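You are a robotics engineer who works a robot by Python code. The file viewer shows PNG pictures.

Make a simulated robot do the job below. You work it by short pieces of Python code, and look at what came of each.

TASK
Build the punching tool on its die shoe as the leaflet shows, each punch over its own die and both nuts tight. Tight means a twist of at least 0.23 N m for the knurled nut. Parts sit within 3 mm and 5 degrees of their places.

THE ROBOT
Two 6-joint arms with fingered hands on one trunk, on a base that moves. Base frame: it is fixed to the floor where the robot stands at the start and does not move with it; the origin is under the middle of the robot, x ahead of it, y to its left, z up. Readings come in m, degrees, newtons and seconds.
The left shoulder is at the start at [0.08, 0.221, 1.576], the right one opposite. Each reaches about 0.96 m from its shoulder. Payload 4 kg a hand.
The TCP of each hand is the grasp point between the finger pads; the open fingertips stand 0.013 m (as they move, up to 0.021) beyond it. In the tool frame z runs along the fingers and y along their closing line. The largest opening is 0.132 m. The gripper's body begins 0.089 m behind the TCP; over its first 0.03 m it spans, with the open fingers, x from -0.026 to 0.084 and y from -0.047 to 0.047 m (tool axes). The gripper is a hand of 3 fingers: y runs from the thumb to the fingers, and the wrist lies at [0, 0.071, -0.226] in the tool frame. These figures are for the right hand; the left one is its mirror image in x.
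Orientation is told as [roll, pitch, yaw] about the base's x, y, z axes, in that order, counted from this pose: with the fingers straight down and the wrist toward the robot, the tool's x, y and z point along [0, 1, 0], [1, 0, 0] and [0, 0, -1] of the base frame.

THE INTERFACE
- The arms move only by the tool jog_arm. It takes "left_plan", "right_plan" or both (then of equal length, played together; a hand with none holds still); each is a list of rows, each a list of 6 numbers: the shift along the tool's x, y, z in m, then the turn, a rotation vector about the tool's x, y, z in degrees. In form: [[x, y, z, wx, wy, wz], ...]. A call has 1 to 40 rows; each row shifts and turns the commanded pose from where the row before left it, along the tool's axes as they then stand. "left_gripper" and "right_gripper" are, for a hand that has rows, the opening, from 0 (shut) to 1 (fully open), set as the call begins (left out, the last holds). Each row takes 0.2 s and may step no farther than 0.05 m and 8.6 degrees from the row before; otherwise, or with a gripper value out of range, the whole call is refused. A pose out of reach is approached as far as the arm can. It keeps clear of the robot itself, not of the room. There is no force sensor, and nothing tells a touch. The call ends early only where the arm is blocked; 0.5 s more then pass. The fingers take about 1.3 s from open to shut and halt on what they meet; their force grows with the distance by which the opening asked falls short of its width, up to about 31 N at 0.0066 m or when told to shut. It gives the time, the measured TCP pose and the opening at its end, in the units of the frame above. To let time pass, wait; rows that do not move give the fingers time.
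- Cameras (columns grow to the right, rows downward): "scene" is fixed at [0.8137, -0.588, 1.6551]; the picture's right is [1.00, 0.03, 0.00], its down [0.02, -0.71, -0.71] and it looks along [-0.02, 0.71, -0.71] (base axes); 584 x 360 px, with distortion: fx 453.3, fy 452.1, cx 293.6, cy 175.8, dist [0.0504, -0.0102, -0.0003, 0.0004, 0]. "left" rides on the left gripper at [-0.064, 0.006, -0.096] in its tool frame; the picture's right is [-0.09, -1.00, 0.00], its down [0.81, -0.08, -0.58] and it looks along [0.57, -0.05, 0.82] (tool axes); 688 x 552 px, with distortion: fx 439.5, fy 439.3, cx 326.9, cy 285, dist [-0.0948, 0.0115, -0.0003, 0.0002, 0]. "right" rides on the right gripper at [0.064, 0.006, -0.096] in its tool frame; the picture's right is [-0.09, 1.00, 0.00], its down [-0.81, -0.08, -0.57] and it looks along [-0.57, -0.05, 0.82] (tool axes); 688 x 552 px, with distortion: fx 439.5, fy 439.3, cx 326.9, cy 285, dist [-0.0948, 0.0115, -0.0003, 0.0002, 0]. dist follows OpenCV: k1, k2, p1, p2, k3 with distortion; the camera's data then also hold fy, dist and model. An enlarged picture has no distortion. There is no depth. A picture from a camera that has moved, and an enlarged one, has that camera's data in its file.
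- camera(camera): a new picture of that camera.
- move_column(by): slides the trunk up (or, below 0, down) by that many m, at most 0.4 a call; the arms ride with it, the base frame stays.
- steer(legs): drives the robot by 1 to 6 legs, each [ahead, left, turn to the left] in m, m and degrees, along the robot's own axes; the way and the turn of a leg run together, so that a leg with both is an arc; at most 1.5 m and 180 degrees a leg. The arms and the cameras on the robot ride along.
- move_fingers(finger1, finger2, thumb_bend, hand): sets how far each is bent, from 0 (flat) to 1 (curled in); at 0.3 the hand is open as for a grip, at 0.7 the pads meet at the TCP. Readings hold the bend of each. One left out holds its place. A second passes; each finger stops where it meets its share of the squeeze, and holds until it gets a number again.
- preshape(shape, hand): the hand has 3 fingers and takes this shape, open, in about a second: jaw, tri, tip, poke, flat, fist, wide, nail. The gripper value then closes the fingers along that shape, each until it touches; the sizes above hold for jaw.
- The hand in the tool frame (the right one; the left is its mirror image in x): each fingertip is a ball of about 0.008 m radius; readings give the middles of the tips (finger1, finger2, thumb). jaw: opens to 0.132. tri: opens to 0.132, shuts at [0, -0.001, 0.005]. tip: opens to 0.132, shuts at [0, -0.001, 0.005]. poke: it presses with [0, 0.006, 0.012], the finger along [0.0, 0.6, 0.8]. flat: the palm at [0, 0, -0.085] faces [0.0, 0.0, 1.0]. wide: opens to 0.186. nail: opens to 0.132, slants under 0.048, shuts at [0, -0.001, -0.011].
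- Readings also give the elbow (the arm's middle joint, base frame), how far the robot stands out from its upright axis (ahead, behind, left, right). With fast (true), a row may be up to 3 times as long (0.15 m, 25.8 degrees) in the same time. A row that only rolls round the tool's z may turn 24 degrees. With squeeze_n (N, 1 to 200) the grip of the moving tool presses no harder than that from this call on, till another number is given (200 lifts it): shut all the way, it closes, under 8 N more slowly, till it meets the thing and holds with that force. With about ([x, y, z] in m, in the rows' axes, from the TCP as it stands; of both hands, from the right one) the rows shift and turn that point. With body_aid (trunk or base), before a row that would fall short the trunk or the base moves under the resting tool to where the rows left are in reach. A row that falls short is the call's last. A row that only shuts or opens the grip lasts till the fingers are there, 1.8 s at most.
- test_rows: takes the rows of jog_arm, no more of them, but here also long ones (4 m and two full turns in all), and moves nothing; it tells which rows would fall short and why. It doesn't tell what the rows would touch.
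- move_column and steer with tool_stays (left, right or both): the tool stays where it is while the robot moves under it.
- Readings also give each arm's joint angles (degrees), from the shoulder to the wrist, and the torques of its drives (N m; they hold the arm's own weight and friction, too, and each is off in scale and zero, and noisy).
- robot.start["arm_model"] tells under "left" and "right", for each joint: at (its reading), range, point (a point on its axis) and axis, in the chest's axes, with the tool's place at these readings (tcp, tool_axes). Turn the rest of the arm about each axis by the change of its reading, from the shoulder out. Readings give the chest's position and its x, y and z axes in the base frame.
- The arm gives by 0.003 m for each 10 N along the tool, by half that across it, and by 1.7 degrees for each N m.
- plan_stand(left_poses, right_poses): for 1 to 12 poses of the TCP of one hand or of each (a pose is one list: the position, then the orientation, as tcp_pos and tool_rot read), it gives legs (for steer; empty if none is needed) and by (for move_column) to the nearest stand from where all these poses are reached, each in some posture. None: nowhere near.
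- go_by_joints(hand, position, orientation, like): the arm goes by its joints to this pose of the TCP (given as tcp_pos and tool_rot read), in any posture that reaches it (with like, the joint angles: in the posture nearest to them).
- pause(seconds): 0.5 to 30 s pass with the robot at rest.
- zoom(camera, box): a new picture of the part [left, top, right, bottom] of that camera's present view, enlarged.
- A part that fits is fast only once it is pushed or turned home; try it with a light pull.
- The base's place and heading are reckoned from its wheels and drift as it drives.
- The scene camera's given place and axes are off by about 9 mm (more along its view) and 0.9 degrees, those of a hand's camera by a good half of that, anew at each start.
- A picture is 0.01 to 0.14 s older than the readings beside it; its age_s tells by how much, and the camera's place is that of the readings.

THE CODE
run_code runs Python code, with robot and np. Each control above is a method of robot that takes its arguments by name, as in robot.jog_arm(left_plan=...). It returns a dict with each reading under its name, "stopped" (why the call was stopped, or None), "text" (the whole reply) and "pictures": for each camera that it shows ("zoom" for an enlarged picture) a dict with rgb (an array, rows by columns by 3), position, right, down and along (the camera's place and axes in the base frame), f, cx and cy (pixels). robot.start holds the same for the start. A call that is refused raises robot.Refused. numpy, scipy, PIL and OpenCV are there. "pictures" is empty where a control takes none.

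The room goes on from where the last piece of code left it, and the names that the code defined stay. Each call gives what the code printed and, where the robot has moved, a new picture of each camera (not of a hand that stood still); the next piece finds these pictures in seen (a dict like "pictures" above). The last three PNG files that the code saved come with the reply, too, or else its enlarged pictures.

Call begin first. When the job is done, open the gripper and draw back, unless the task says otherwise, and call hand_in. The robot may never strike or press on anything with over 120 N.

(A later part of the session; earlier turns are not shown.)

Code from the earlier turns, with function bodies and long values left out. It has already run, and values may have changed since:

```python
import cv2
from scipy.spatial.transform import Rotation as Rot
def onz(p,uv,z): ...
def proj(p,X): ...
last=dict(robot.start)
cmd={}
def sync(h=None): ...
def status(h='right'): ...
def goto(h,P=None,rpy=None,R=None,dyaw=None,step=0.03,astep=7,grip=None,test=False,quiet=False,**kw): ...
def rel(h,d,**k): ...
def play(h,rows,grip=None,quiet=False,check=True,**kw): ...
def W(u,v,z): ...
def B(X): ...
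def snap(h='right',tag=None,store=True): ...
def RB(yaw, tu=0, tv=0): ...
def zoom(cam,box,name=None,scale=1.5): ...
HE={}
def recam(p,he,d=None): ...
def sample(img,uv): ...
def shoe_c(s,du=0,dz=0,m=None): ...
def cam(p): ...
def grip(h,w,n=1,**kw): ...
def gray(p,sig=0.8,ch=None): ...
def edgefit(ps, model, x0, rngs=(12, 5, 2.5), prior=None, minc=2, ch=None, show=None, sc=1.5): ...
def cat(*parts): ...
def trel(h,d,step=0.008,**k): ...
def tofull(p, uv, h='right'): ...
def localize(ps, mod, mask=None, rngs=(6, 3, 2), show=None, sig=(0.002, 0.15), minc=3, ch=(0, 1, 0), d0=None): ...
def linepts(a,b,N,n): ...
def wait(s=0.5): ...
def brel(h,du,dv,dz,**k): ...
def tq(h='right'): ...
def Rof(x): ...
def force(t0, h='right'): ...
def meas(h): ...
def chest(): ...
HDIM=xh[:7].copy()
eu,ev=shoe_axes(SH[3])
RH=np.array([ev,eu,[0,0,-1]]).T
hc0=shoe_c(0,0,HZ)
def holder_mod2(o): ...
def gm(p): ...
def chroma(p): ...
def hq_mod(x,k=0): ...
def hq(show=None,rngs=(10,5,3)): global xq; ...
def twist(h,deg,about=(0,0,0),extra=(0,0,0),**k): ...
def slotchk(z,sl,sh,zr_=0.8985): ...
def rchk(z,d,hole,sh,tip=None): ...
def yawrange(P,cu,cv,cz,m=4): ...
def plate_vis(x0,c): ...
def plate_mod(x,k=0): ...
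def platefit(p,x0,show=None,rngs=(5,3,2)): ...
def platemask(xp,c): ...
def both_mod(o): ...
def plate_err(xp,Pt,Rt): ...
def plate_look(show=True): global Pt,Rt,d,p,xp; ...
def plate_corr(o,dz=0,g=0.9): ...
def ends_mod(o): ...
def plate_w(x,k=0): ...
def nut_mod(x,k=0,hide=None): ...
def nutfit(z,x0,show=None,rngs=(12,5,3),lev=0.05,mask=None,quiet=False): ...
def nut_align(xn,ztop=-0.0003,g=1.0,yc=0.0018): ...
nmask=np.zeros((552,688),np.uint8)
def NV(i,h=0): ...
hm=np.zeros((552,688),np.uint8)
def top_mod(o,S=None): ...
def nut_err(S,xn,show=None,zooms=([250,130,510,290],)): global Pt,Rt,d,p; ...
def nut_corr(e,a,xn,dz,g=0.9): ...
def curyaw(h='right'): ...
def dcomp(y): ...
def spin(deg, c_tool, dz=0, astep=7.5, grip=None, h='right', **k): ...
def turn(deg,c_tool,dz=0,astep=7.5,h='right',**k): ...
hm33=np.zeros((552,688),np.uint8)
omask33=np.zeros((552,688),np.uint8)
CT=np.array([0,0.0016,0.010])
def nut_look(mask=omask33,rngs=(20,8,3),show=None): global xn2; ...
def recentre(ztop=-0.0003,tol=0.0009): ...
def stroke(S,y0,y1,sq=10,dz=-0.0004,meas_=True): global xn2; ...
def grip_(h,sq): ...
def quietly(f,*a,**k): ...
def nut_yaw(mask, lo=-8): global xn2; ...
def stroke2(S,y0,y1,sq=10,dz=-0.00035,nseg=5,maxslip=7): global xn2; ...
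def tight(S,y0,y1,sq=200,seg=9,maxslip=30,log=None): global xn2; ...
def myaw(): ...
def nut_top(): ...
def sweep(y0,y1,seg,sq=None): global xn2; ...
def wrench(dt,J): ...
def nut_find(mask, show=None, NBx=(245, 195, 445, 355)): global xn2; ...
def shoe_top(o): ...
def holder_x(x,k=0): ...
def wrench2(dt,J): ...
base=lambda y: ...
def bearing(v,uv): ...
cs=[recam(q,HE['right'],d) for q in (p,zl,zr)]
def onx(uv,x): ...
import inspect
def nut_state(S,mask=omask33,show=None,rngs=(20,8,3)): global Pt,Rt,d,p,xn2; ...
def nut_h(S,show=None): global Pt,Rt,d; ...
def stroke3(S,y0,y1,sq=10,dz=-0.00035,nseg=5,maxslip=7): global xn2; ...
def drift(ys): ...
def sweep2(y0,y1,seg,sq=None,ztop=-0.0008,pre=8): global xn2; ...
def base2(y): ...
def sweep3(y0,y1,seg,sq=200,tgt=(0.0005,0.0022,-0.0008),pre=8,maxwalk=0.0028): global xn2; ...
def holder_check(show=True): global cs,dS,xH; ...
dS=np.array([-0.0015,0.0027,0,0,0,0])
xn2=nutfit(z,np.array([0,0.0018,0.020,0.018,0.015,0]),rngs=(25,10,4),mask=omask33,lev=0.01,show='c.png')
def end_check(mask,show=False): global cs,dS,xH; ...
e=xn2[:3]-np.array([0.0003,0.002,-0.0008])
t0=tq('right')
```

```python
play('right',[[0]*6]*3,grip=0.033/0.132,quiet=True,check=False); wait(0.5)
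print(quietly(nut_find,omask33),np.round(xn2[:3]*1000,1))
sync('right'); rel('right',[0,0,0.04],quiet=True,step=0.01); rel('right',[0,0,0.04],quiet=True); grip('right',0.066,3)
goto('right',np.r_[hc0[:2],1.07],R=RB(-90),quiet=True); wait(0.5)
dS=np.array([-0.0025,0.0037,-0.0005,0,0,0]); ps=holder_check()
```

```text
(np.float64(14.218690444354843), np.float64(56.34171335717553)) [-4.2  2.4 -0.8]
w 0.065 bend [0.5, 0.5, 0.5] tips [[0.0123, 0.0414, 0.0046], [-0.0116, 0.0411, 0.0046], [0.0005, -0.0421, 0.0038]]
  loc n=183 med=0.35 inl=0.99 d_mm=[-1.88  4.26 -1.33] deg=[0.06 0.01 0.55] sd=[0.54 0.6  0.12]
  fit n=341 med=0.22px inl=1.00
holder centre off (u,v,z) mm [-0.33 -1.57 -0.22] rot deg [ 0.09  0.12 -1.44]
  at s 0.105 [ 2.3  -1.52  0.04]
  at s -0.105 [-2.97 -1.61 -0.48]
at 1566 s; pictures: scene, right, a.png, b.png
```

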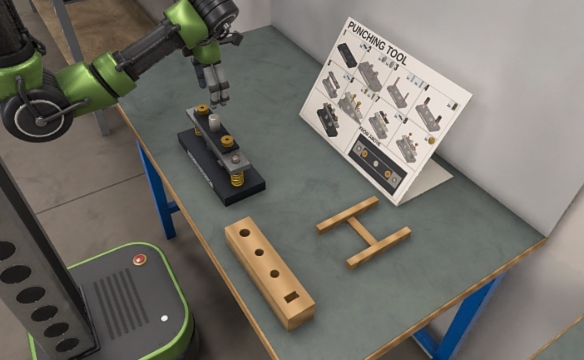

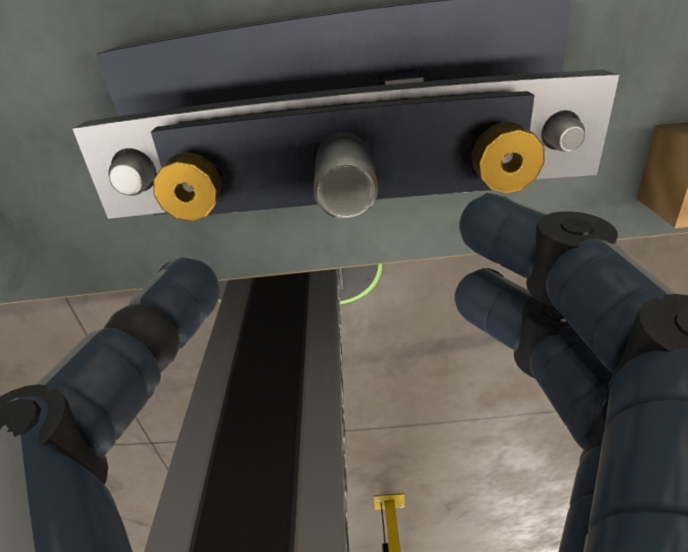

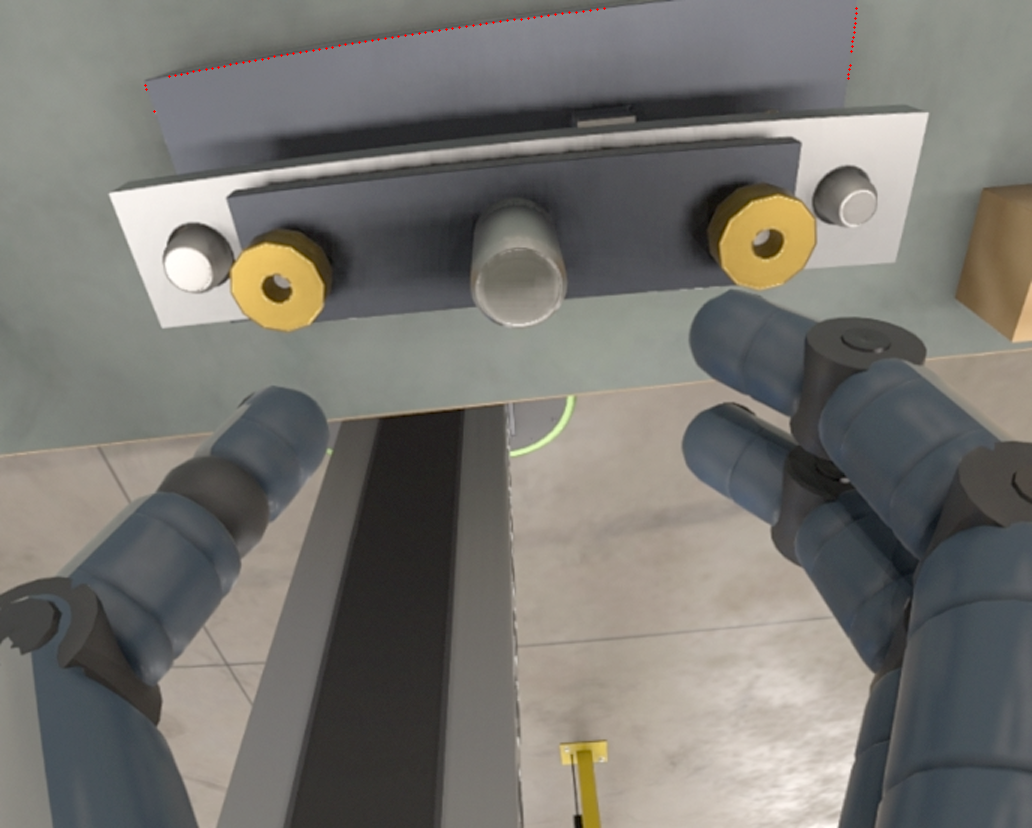

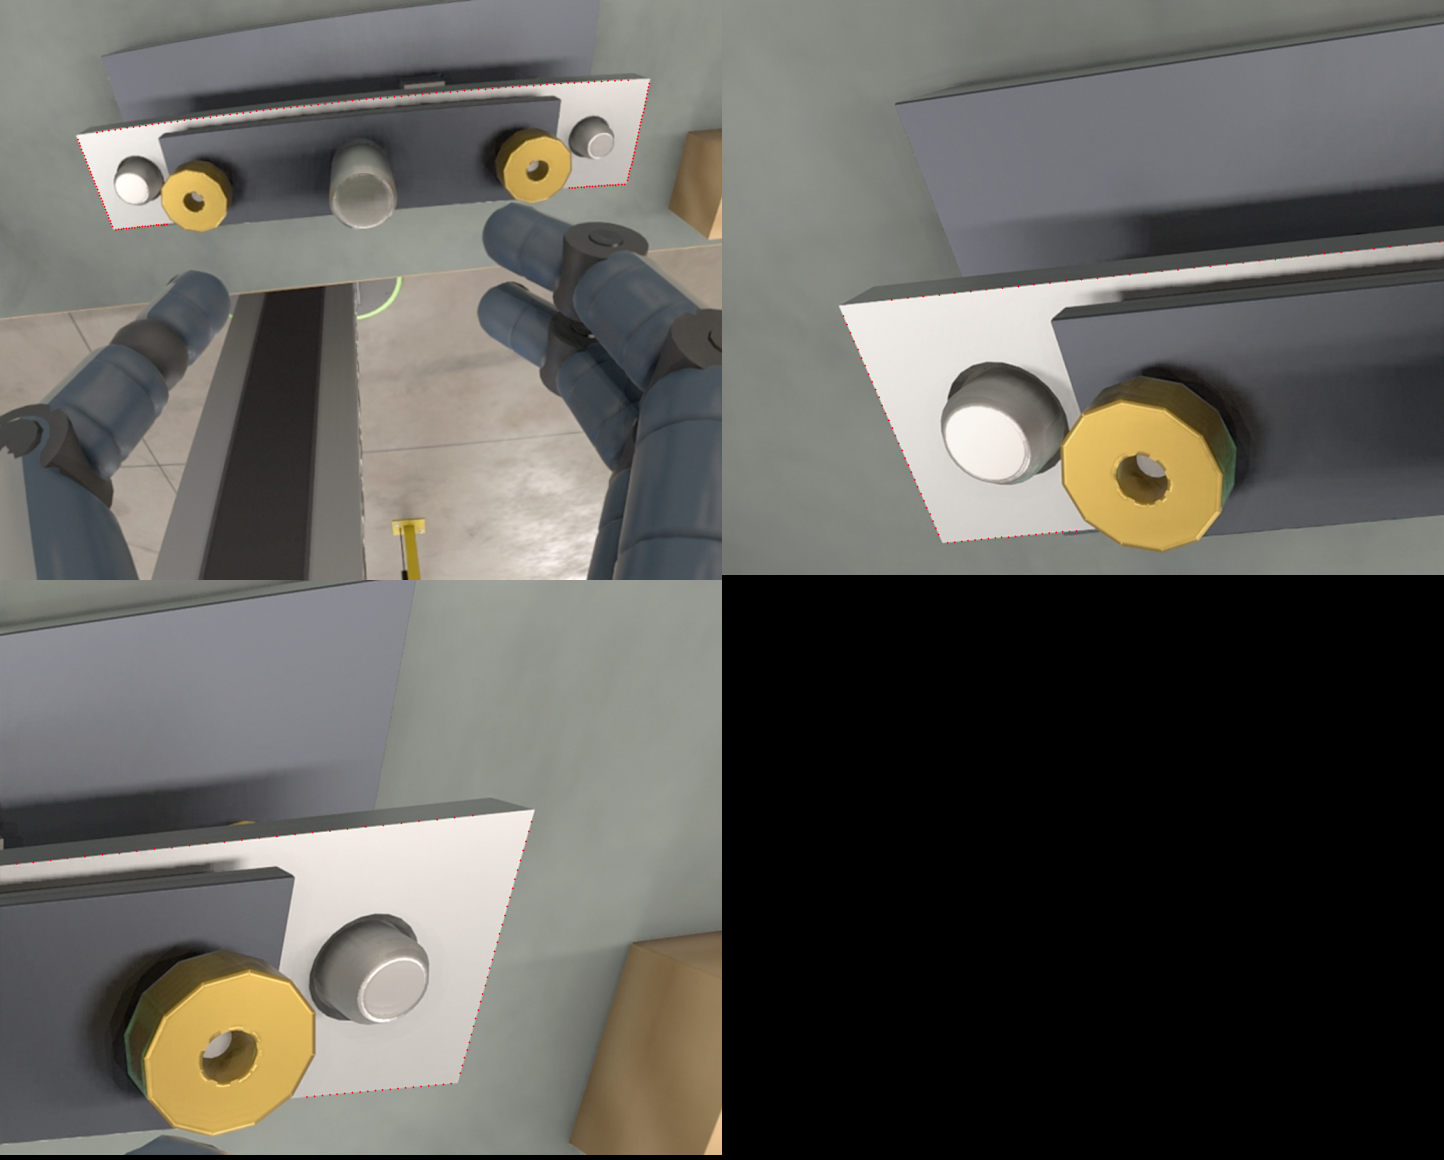

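```python
z=zoom('scene',[170,90,280,205],'a.png'); z2=zoom('scene',[205,140,275,200],'b.png')
print(HDIM); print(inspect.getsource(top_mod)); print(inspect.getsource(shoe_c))
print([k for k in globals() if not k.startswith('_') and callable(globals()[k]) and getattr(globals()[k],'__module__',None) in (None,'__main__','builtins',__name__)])
```

```text
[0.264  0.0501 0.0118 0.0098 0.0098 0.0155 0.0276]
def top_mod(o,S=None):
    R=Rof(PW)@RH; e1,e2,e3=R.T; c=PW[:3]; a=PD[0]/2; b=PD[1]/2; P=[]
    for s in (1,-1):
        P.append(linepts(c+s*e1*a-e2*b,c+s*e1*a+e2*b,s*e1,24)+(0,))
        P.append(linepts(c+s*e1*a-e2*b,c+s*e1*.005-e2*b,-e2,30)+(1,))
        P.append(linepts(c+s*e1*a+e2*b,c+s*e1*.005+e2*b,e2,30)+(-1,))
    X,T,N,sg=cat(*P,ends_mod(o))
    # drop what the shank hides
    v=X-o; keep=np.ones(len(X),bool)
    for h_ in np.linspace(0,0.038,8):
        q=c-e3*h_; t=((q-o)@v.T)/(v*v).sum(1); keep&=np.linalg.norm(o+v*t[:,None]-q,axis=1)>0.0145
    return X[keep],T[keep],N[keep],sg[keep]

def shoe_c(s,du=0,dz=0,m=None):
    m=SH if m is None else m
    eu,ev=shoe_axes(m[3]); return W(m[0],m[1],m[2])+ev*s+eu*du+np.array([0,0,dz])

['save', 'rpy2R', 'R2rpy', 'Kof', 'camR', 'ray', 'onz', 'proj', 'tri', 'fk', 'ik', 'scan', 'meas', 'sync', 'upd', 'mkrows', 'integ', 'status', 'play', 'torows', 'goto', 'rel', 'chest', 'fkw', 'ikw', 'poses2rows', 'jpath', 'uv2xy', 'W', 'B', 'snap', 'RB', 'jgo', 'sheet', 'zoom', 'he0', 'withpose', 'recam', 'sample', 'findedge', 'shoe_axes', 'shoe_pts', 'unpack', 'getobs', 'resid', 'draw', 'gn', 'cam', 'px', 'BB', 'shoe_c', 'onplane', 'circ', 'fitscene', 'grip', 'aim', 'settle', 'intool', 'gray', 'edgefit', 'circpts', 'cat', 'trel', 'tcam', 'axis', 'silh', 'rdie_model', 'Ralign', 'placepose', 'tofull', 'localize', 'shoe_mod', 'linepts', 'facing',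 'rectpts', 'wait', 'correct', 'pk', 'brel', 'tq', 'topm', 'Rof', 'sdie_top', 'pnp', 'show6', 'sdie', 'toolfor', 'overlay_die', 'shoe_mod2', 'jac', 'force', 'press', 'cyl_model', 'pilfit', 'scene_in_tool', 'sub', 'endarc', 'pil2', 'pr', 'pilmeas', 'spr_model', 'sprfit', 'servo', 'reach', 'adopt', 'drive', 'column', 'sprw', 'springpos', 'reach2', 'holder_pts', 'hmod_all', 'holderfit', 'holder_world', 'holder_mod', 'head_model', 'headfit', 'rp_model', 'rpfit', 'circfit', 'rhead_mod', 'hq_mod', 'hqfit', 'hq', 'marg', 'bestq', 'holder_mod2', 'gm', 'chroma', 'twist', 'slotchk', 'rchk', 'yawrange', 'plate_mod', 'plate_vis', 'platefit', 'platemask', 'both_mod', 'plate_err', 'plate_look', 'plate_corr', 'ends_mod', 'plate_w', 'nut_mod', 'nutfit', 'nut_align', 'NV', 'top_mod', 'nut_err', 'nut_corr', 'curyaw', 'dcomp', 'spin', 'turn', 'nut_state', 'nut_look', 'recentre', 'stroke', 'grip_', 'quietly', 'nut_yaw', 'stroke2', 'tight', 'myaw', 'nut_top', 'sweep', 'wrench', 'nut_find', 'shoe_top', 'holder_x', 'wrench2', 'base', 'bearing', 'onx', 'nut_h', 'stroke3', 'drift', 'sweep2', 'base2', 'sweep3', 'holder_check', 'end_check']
at 1566 s; pictures: a.png, b.png
```

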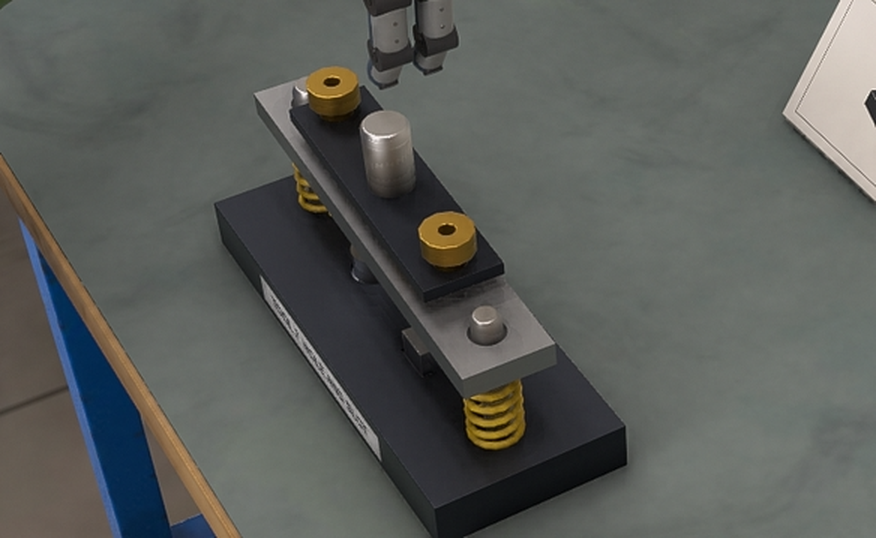

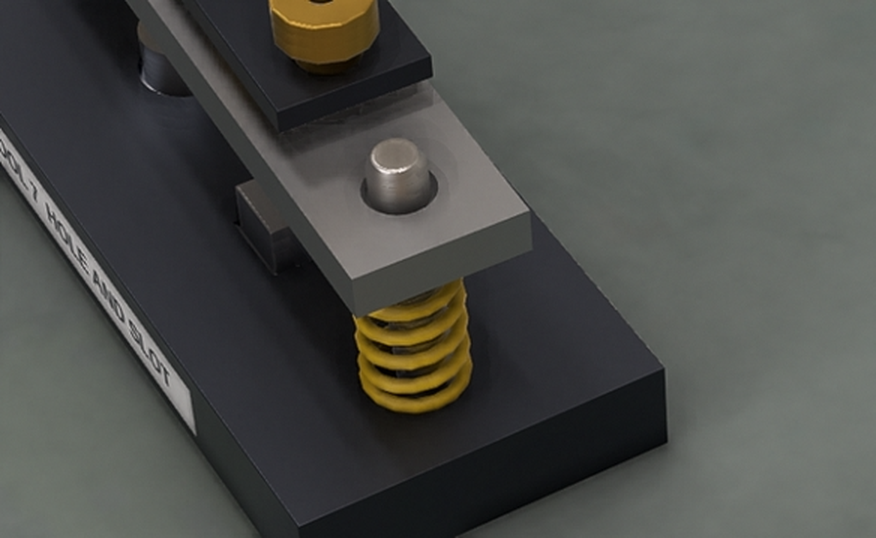

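```python
def topview_pose(tilt=25,hcam=0.30,yaw=-92,s=0.0):
    R0=RB(yaw); R=R0@Rot.from_rotvec([0,np.radians(tilt),0]).as_matrix()
    C=shoe_c(s,0,hcam); P=C-R@HE['right'][0]; return P,R
P,R=topview_pose(); print(P,B(R[:,2]),B(R@np.array([-0.57,-0.05,0.82])))
goto('right',P,R=R,test=True)
```

```text
[0.5811 0.2514 1.0657] [ 0.4224 -0.0147 -0.9063] [-0.1682  0.0559 -0.9841]
every row is in reach
right fingertips at the last pose, as now bent (base frame): [[0.617, 0.222, 1.065], [0.598, 0.211, 1.055], [0.564, 0.287, 1.062]]
at 1566 s; pictures: scene
```

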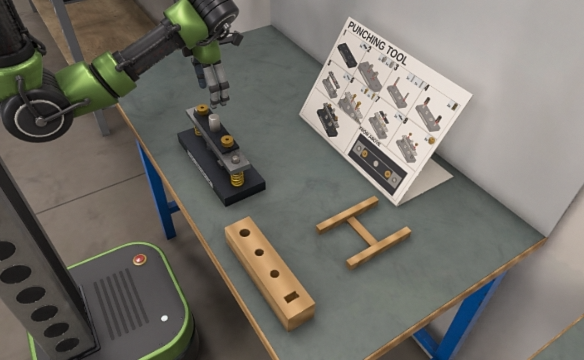

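```python
P,R=topview_pose(tilt=22,hcam=0.31); goto('right',P,R=R,quiet=True,grip=1.0); wait(1.0); status(); p=snap()
```

```text
t=1569.2 right P=[0.5771 0.2478 1.0758] rpy=[ 22.    0.2 -58.7] err_mm=[ 1.1 -0.5 -1.2] errdeg=[ 0.2  0.1 -0.1] w=0.1310 q=[ -3 -26   0 132  39 -84  89]
at 1569 s; pictures: scene, right
```

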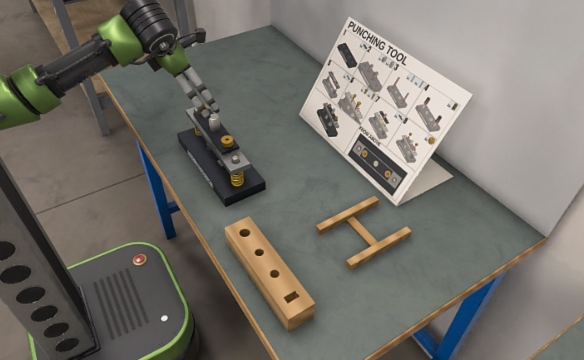

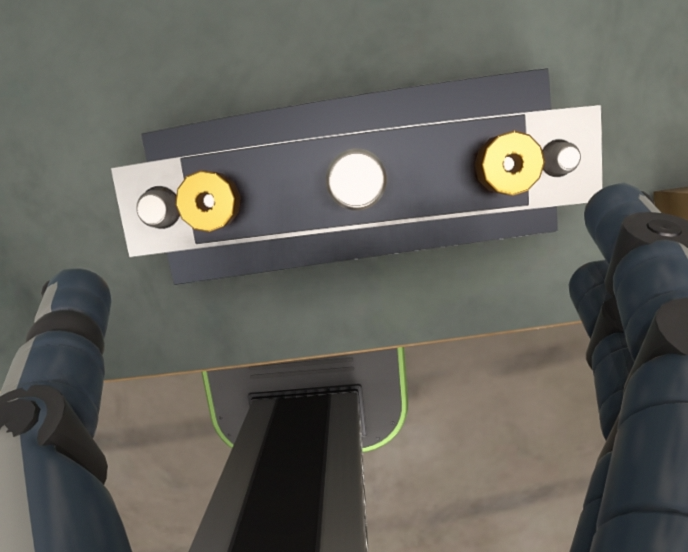

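```python
def shoe_top4(o):
    c=shoe_c(0); a=0.140; b=0.0549; P=[]
    for s in (1,-1):
        for t in (1,-1): P.append(linepts(c+s*ev*a+t*eu*b,c+s*ev*a+t*eu*0.040,s*ev,14)+(1,))
        P.append(linepts(c-ev*a+s*eu*b,c+ev*a+s*eu*b,s*eu,100)+(1,))
    return cat(*P)
def holder_e(x,k=0):
    R=Rof(x)@RH; e1,e2,e3=R.T; c=x[:3]; a=HDIM[0]/2; b=HDIM[1]/2; P=[]
    for s in (1,-1):
        P.append(linepts(c+s*e1*a-e2*(b if s>0 else b*0.4),c+s*e1*a+e2*b,s*e1,30)+(-1,))
        P.append(linepts(c+s*e1*(a if s>0 else a-0.012)-e2*b,c+s*e1*.095-e2*b,-e2,20)+(-1,))
        P.append(linepts(c+s*e1*a+e2*b,c+s*e1*.095+e2*b,e2,20)+(-1,))
    return cat(*P)
def top_check(show=True):
    global dT,xH,cs,pz
    p=snap(); zl=zoom('right',[90,100,330,300]); zr=zoom('right',[400,50,640,250]); pz=(p,zl,zr)
    Pt,Rt,dT=localize([p,zl,zr],shoe_top4,None,rngs=(10,5,3,2),sig=(0.004,0.15),d0=np.r_[dT[:3],0,0,0],minc=2,show=(None,'a.png') if show else None)
    cs=[recam(q,HE['right'],dT) for q in (p,zl,zr)]
    x0=np.r_[hc0,0,0,0]
    xH=edgefit(cs,holder_e,x0,rngs=(22,10,4,2.5),prior=lambda x:(x-x0)/np.array([.01,.01,.001,.005,.005,.1]),show='b.png' if show else None)
    R=Rof(xH)@RH
    print('centre',np.round(B(xH[:3]-hc0)*1000,2),'rot',np.round(np.degrees(xH[3:]),2),' ends +v,-v',*[np.round(B(xH[:3]+R[:,0]*s-(hc0+RH[:,0]*s))*1000,2) for s in (0.105,-0.105)])
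dT=dS.copy(); top_check()
```

```text
loc n=446 med=0.63 inl=0.85 d_mm=[-3.69  4.27 -0.23] deg=[-0.04 -0.29  0.4 ] sd=[0.2  0.21 0.05]
  fit n=280 med=0.21px inl=1.00
centre [-0.97 -0.83 -0.04] rot [-0.15 -0.14 -1.47]  ends +v,-v [ 1.73 -0.79 -0.4 ] [-3.66 -0.87  0.33]
at 1569 s; pictures: a.png, b.png
```

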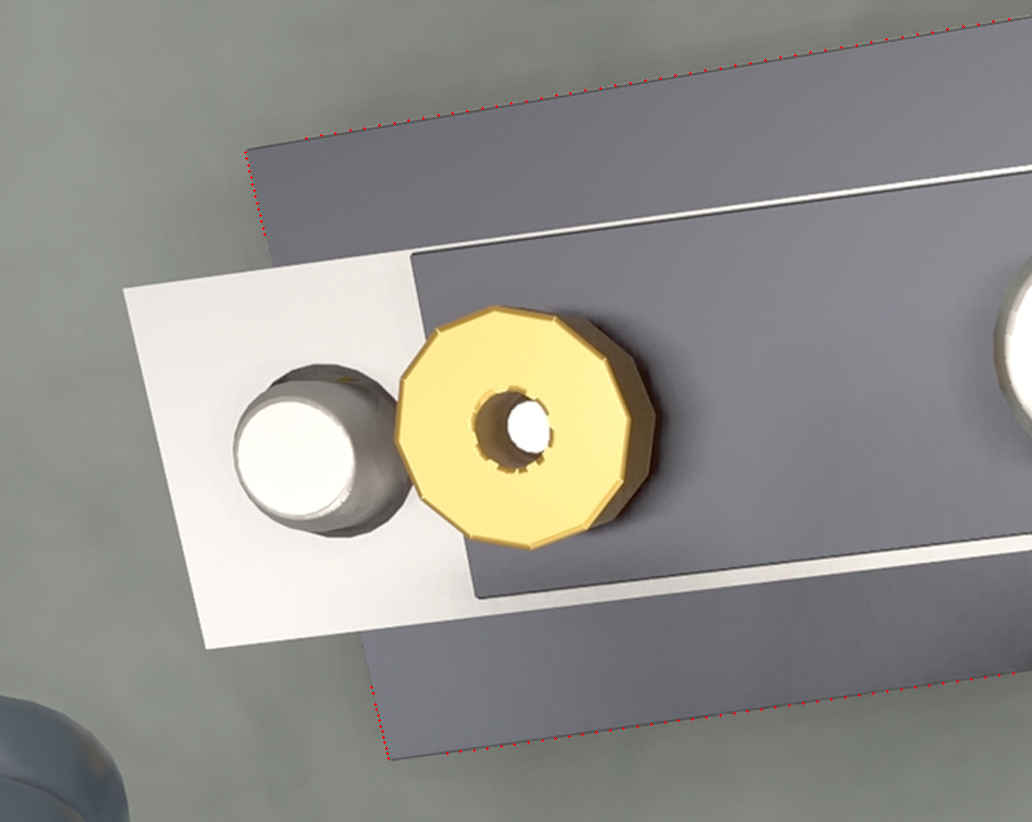

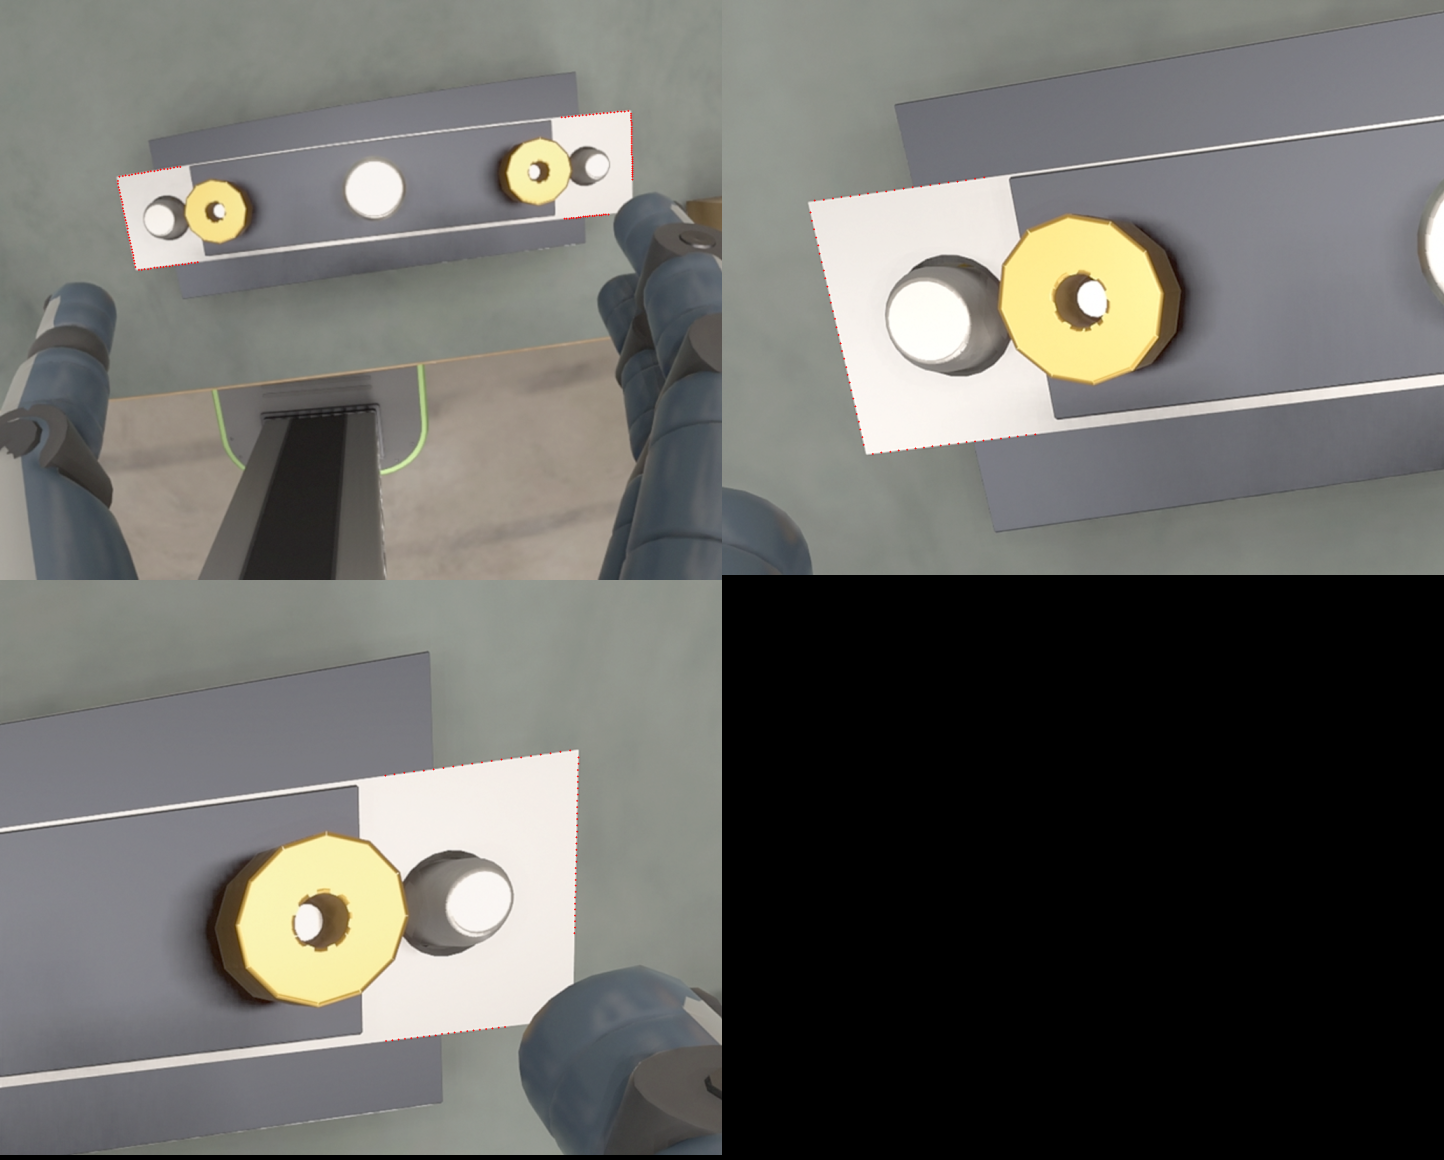

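```python
R=RB(-88.3); dq=np.array([-0.0020,0.0040,-0.001])
Pp=shoe_c(-0.104,-0.060,0.949-0.8796)-dq
goto('right',Pp+[0,0,0.125],R=R,quiet=True); play('right',[[0]*6],grip=0,quiet=True,check=False,squeeze_n=200); print(last['right_fingertips'])
goto('right',Pp+[0,0,0.04],R=R,quiet=True); wait(0.5); status(); p=snap()
```

```text
right hand would fall short: row 4 (row 4: joint 5 at its end (1 is at the shoulder); short by 0.027 m and 5.0 degrees; no clear posture reaches the last pose from here; it does with the base -0.071 m ahead and -0.071 to the left; it does with the tool turned by [9.0, -12.0, 0.0] degrees about the base axes; with body_aid the robot looks for a place from which the rows are in reach)
right fingertips at the last pose, as now bent (base frame): [[0.67, 0.08, 1.068], [0.65, 0.066, 1.068], [0.575, 0.195, 1.07]]
Traceback (most recent call last):
  File "code259", line 3, in <module>
    goto('right',Pp+[0,0,0.125],R=R,quiet=True); play('right',[[0]*6],grip=0,quiet=True,check=False,squeeze_n=200); print(last['right_fingertips'])
    ~~~~^^^^^^^^^^^^^^^^^^^^^^^^^^^^^^^^^^^^^^^
  File "code8", line 50, in goto
    return play(h,rows,grip,quiet,**kw)
  File "code10", line 10, in play
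    print(t); raise RuntimeError('not in reach')
              ^^^^^^^^^^^^^^^^^^^^^^^^^^^^^^^^^^
RuntimeError: not in reach
at 1569 s; pictures: scene
```

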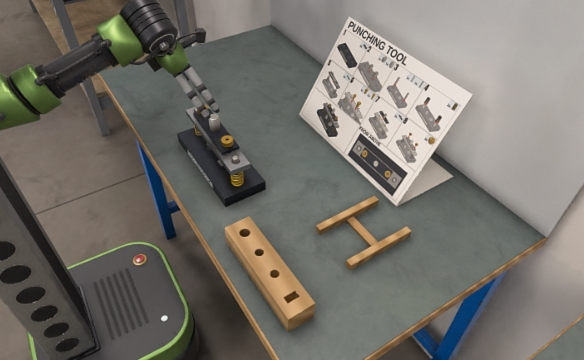

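```python
c,A=chest(); print(B(c))
for nm,P in (('-v push',shoe_c(-0.104,-0.055,0.07)),('-v push hi',shoe_c(-0.104,-0.055,0.17)),('-v grip',shoe_c(-0.112,0,0.07)),('+v push',shoe_c(0.12,0.055,0.07)),('+v grip',shoe_c(0.112,0,0.07)),('top',shoe_c(0,-0.02,0.195))):
    print(nm,[(cu,cv,yawrange(P,cu,cv,1.577)) for cu,cv in ((0.2445,0.0356),(0.2445,-0.04),(0.2445,-0.11),(0.18,-0.04))])
```

```text
[0.2431 0.0362 1.5784]
-v push [(0.2445, 0.0356, (-170, -80, 7)), (0.2445, -0.04, (-155, -65, 7)), (0.2445, -0.11, (-140, -50, 7)), (0.18, -0.04, (-155, -65, 7))]
-v push hi [(0.2445, 0.0356, (-170, -110, 5)), (0.2445, -0.04, (-155, -95, 5)), (0.2445, -0.11, (-140, -80, 5)), (0.18, -0.04, (-155, -95, 5))]
-v grip [(0.2445, 0.0356, (-170, -80, 7)), (0.2445, -0.04, (-155, -65, 7)), (0.2445, -0.11, (-155, -50, 8)), (0.18, -0.04, (-155, -65, 7))]
+v push [(0.2445, 0.0356, (-230, -185, 4)), (0.2445, -0.04, (-230, -170, 5)), (0.2445, -0.11, (-230, -170, 5)), (0.18, -0.04, (-230, -185, 4))]
+v grip [(0.2445, 0.0356, (-140, -50, 7)), (0.2445, -0.04, (-230, -170, 5)), (0.2445, -0.11, (-230, -170, 5)), (0.18, -0.04, (-230, -170, 5))]
top [(0.2445, 0.0356, (-155, -95, 5)), (0.2445, -0.04, (-140, -80, 5)), (0.2445, -0.11, (-125, -65, 5)), (0.18, -0.04, (-140, -80, 5))]
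at 1569 s; pictures: none, as the robot has not moved
```

```python
Pp=shoe_c(-0.103,-0.058,0.949-0.8796)-dq
goto('right',np.r_[Pp[:2]*0.6+meas('right')[0][:2]*0.4,1.075],R=RB(-115),quiet=True)
play('right',[[0]*6],grip=0,quiet=True,check=False,squeeze_n=200); print(last['right_fingertips'])
goto('right',Pp+[0,0,0.08],R=RB(-112),quiet=True)
goto('right',Pp+[0,0,0.03],R=RB(-100),quiet=True); wait(0.5); status(); p=snap()
```

```text
[[0.0122, 0.0021, 0.0033], [-0.0126, 0.0032, 0.0026], [-0.0001, 0.0004, -0.0001]]
t=1579.6 right P=[0.6159 0.1375 0.9776] rpy=[ -0.1   0.5 -66.6] err_mm=[ 0.1  0.7 -2.4] errdeg=[ 0.4  0.3 -0. ] w=0.0001 q=[  22  -15    0  111   40 -103   84]
at 1580 s; pictures: scene, right
```

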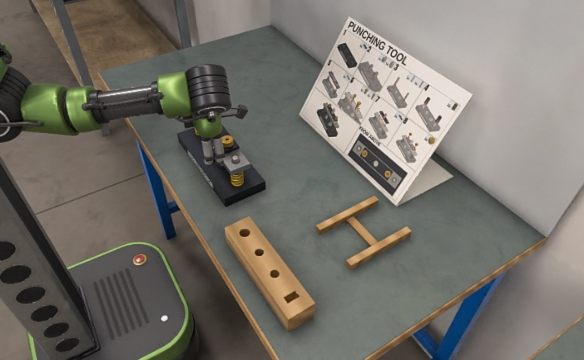

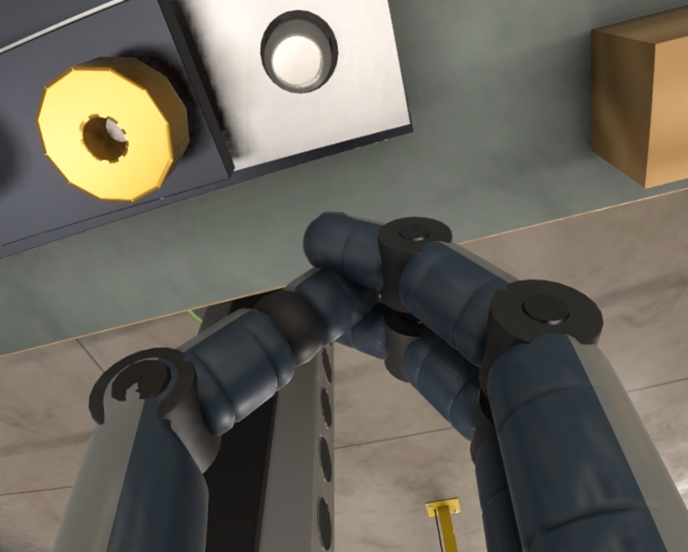

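```python
rel('right',[0,0,-0.030],quiet=True,step=0.008); wait(0.5); status(); p=snap()
```

```text
t=1581.5 right P=[0.6168 0.137  0.9493] rpy=[ -0.1   0.5 -66.6] err_mm=[ 1.   0.2 -0.7] errdeg=[ 0.4  0.3 -0. ] w=0.0001 q=[  22  -15    0  106   40 -100   81]
at 1581 s; pictures: scene, right
```

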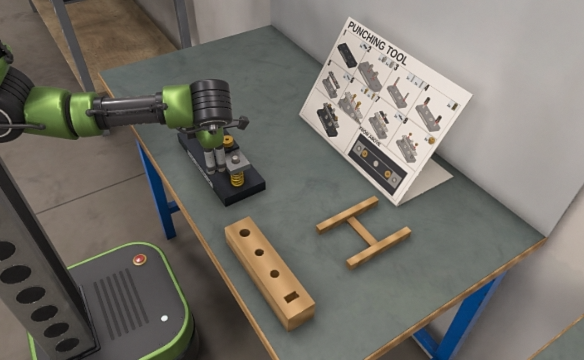

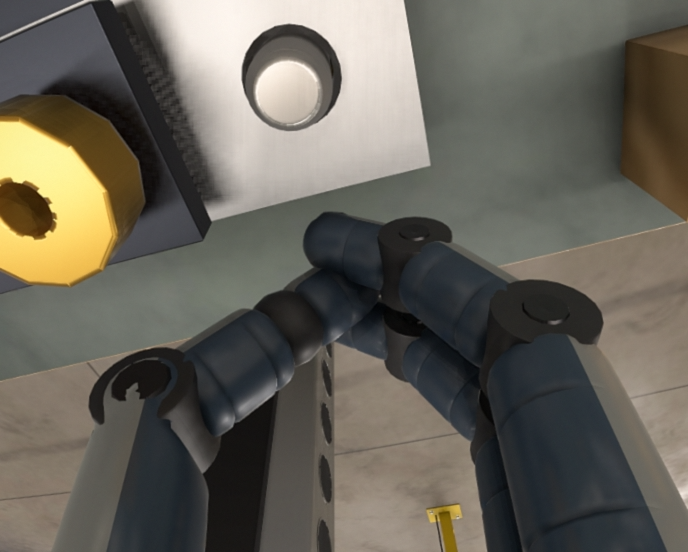

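```python
def corner(p,uv,win=5):
    g=cv2.cvtColor(p['rgb'],cv2.COLOR_RGB2GRAY); c=np.array([[uv]],np.float32)
    return cv2.cornerSubPix(g,c,(win,win),(-1,-1),(3,40,0.01))[0,0].astype(float)
class Track:
    def __init__(s,uvH,uvR,zR=0.850):
        p=snap(store=False); s.zR=zR; s.H=corner(p,uvH); s.Rk=corner(p,uvR,7); c=cam(p)
        s.H0=onz(c,[s.H],0.950)[0]; s.R0=onz(c,[s.Rk],zR)[0]; s.p=p; s.Hl=s.H0.copy(); s.Rl=s.R0.copy(); s.P0=p['tcp'][0].copy(); print(s.H,s.Rk)
    def step(s):
        p=snap(store=False); c=cam(p); g0=cv2.cvtColor(s.p['rgb'],cv2.COLOR_RGB2GRAY); g1=cv2.cvtColor(p['rgb'],cv2.COLOR_RGB2GRAY)
        pts=np.array([s.H,s.Rk],np.float32)[:,None]; q,st,_=cv2.calcOpticalFlowPyrLK(g0,g1,pts,None,winSize=(21,21),maxLevel=2)
        s.H=corner(p,q[0,0]); s.Rk=corner(p,q[1,0],7); s.p=p
        H=onz(c,[s.H],0.950)[0]; Rk=onz(c,[s.Rk],s.zR)[0]; off=Rk-s.R0
        return B(H-s.H0-off)[:2]*1000, B(p['tcp'][0]-s.P0-off)[:2]*1000
tr=Track((430,165),(621,174)); t0=tq('right')
for k in range(14):
    brel('right',0.002 if k<3 else 0.001,0,0,quiet=True); wait(0.5); h,m=tr.step(); F=force(t0)
    print(k,'hand',np.round(m,1),'holder',np.round(h,1),'F',F)
    if h[0]>3.9 or abs(F[0])>10: break
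```

```text
[430.1252 165.0495] [621. 174.]
0 hand [-0.6 -0.1] holder [-1.4  0.1] F [ 0.1 -0.2  0.9]
1 hand [1.9 0.9] holder [-1.1  0.5] F [ 0.1  0.1 -0.5]
2 hand [ 3.1 -0.5] holder [-1.3 -0.1] F [-0.5 -0.7  2.3]
3 hand [10.   4.9] holder [3.9 4.4] F [ 0.  -0.1  0.9]
at 1586 s; pictures: scene, right
```

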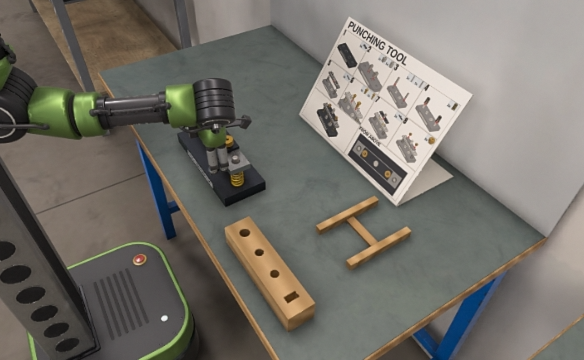

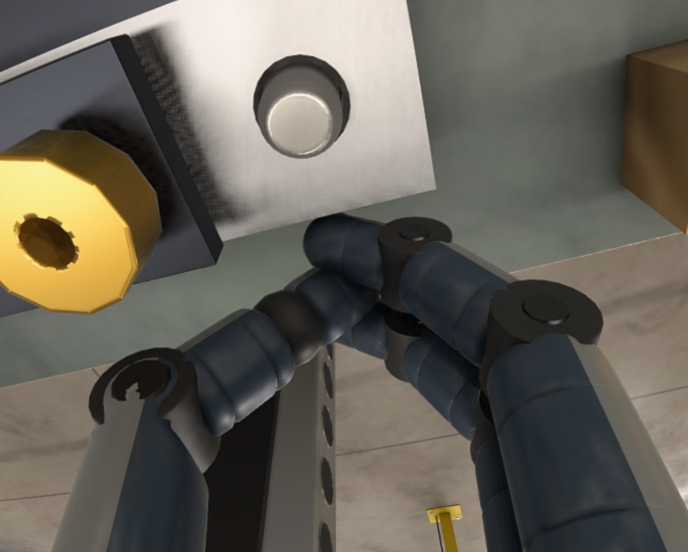

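```python
def bench_u(p,uv0):
    c=cam(p); g=gray(p,0.7,(1,-1,0)) if False else (p['rgb'][...,0].astype(float)-p['rgb'][...,1])
    g=cv2.GaussianBlur(g,(0,0),1.0); out=[]
    X=np.array([W(uv0,v,0.850) for v in np.arange(-0.45,0.1,0.003)]); vv=X-c['position']; X=X[(vv@c['along'])/np.linalg.norm(vv,axis=1)>0.7]; uv=proj(c,X)
    ok=((uv[:,0]>10)&(uv[:,0]<85))|((uv[:,0]>540)&(uv[:,0]<660)); uv=uv[ok]
    for x,y in uv:
        ys=np.arange(y-10,y+10,0.25); pr=sample(g,np.c_[np.full(len(ys),x),ys]); dpr=np.gradient(pr); out.append((x,ys[dpr.argmax()]))
    Bq=np.array([B(q) for q in onz(c,np.array(out),0.850)]); l=np.array(out)[:,0]<300
    ul,ur=np.median(Bq[l,0]),np.median(Bq[~l,0]); vl,vr=np.median(Bq[l,1]),np.median(Bq[~l,1])
    return ul,vl,ur,vr
class Track2:
    def __init__(s,uvH,uvb):
        p=snap(store=False); c=cam(p); s.H=corner(p,uvH); s.ub=B(onz(c,[uvb],0.850)[0])[0]; s.p=p; s.h0,s.m0=s.val(p); print(s.H,s.ub)
    def val(s,p):
        c=cam(p); H=B(onz(c,[s.H],0.950)[0]); ul,vl,ur,vr=bench_u(p,s.ub); u=ul+(ur-ul)*(H[1]-vl)/(vr-vl); return H[0]-u,B(p['tcp'][0])[0]-u
    def step(s):
        p=snap(store=False); g0=cv2.cvtColor(s.p['rgb'],cv2.COLOR_RGB2GRAY); g1=cv2.cvtColor(p['rgb'],cv2.COLOR_RGB2GRAY)
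        q,st,_=cv2.calcOpticalFlowPyrLK(g0,g1,np.array([[s.H]],np.float32),None,winSize=(21,21),maxLevel=2); s.H=corner(p,q[0,0]); s.p=p
        h,m=s.val(p); return (h-s.h0)*1000,(m-s.m0)*1000
tr=Track2((436,189),(600,250))
for k in range(10):
    brel('right',0.001,0,0,quiet=True); wait(0.5); h,m=tr.step(); F=force(t0)
    print(k,'hand',np.round(m,1),'holder',np.round(h,1),'F',F)
    if h>3.6 or abs(F[0])>10: break
```

```text
[435.7617 188.5713] 0.5125547301003587
0 hand -0.0 holder -1.7 F [-0.2 -0.3  1.2]
1 hand 1.6 holder 0.2 F [-0.2 -0.   0.1]
2 hand 2.5 holder -0.2 F [-1.2  0.2  0.3]
3 hand 2.9 holder 0.0 F [-1.2  0.2 -1. ]
4 hand 3.9 holder 0.9 F [-2.9 -0.4  1.3]
5 hand 3.6 holder 2.0 F [-3.5 -0.6 -0.1]
6 hand 5.6 holder 4.2 F [-1.8  1.1 -0.1]
at 1594 s; pictures: scene, right
```

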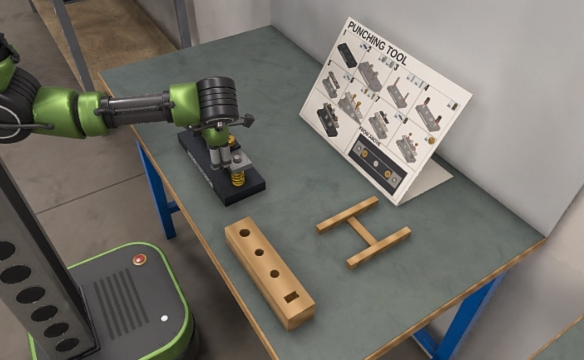

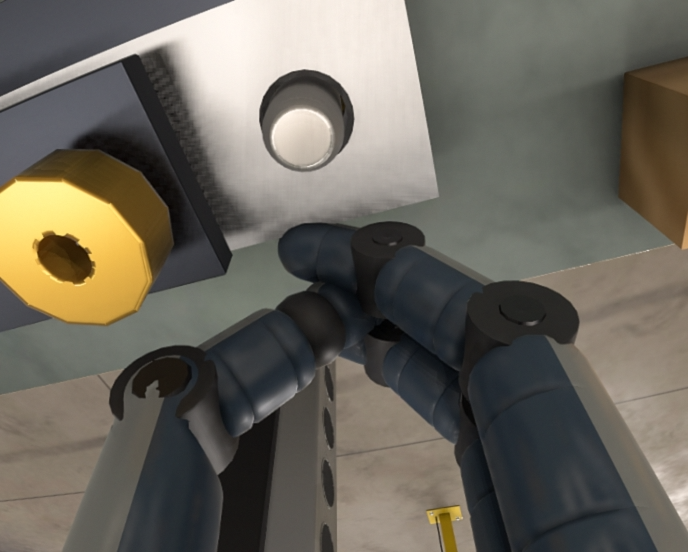

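```python
print(last['right_fingertips'])
for k in range(4):
    brel('right',-0.002,0,0,quiet=True); wait(0.5); h,m=tr.step(); print(k,'hand',np.round(m,1),'holder',np.round(h,1),'F',force(t0))
```

```text
[[0.0126, -0.0054, 0.0012], [-0.0121, -0.0052, 0.0015], [0.0, 0.0079, -0.0022]]
0 hand 5.4 holder 4.7 F [-0.1 -0.3  1.2]
1 hand 3.2 holder 4.4 F [-0.  -0.2  0.3]
2 hand 1.2 holder 4.3 F [-0.  -0.   0.3]
3 hand -0.9 holder 4.4 F [ 0.  -0.3  1.1]
at 1601 s; pictures: scene, right
```

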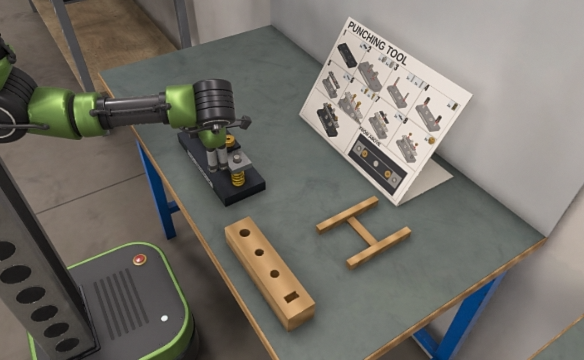

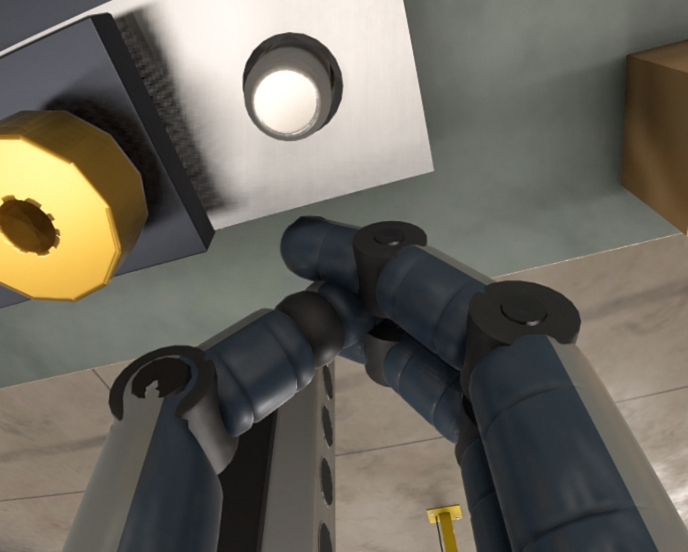

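```python
brel('right',-0.004,0,0,quiet=True); rel('right',[0,0,0.03],quiet=True,step=0.01)
goto('right',cmd['right'][0]+[0,0,0.05],R=RB(-112),quiet=True)
goto('right',np.r_[Pp[:2]*0.6+hc0[:2]*0.4,1.075],R=RB(-115),quiet=True)
PT,RT=topview_pose(tilt=22,hcam=0.31); goto('right',PT,R=RT,quiet=True,grip=1.0); wait(1.0); status(); top_check()
```

```text
t=1610.9 right P=[0.5755 0.247  1.0763] rpy=[ 21.7   0.2 -58.9] err_mm=[-0.5 -1.3 -0.7] errdeg=[ 0.   0.4 -0.3] w=0.1317 q=[ -3 -25   0 132  39 -84  90]
  loc n=458 med=0.64 inl=0.86 d_mm=[-2.17  5.27 -1.38] deg=[-0.08 -0.16  0.53] sd=[0.2  0.2  0.05]
  fit n=280 med=0.20px inl=1.00
centre [ 0.91 -0.86 -0.03] rot [-0.11 -0.14 -0.35]  ends +v,-v [ 1.55 -0.84 -0.34] [ 0.28 -0.88  0.27]
at 1611 s; pictures: scene, right, a.png, b.png
```

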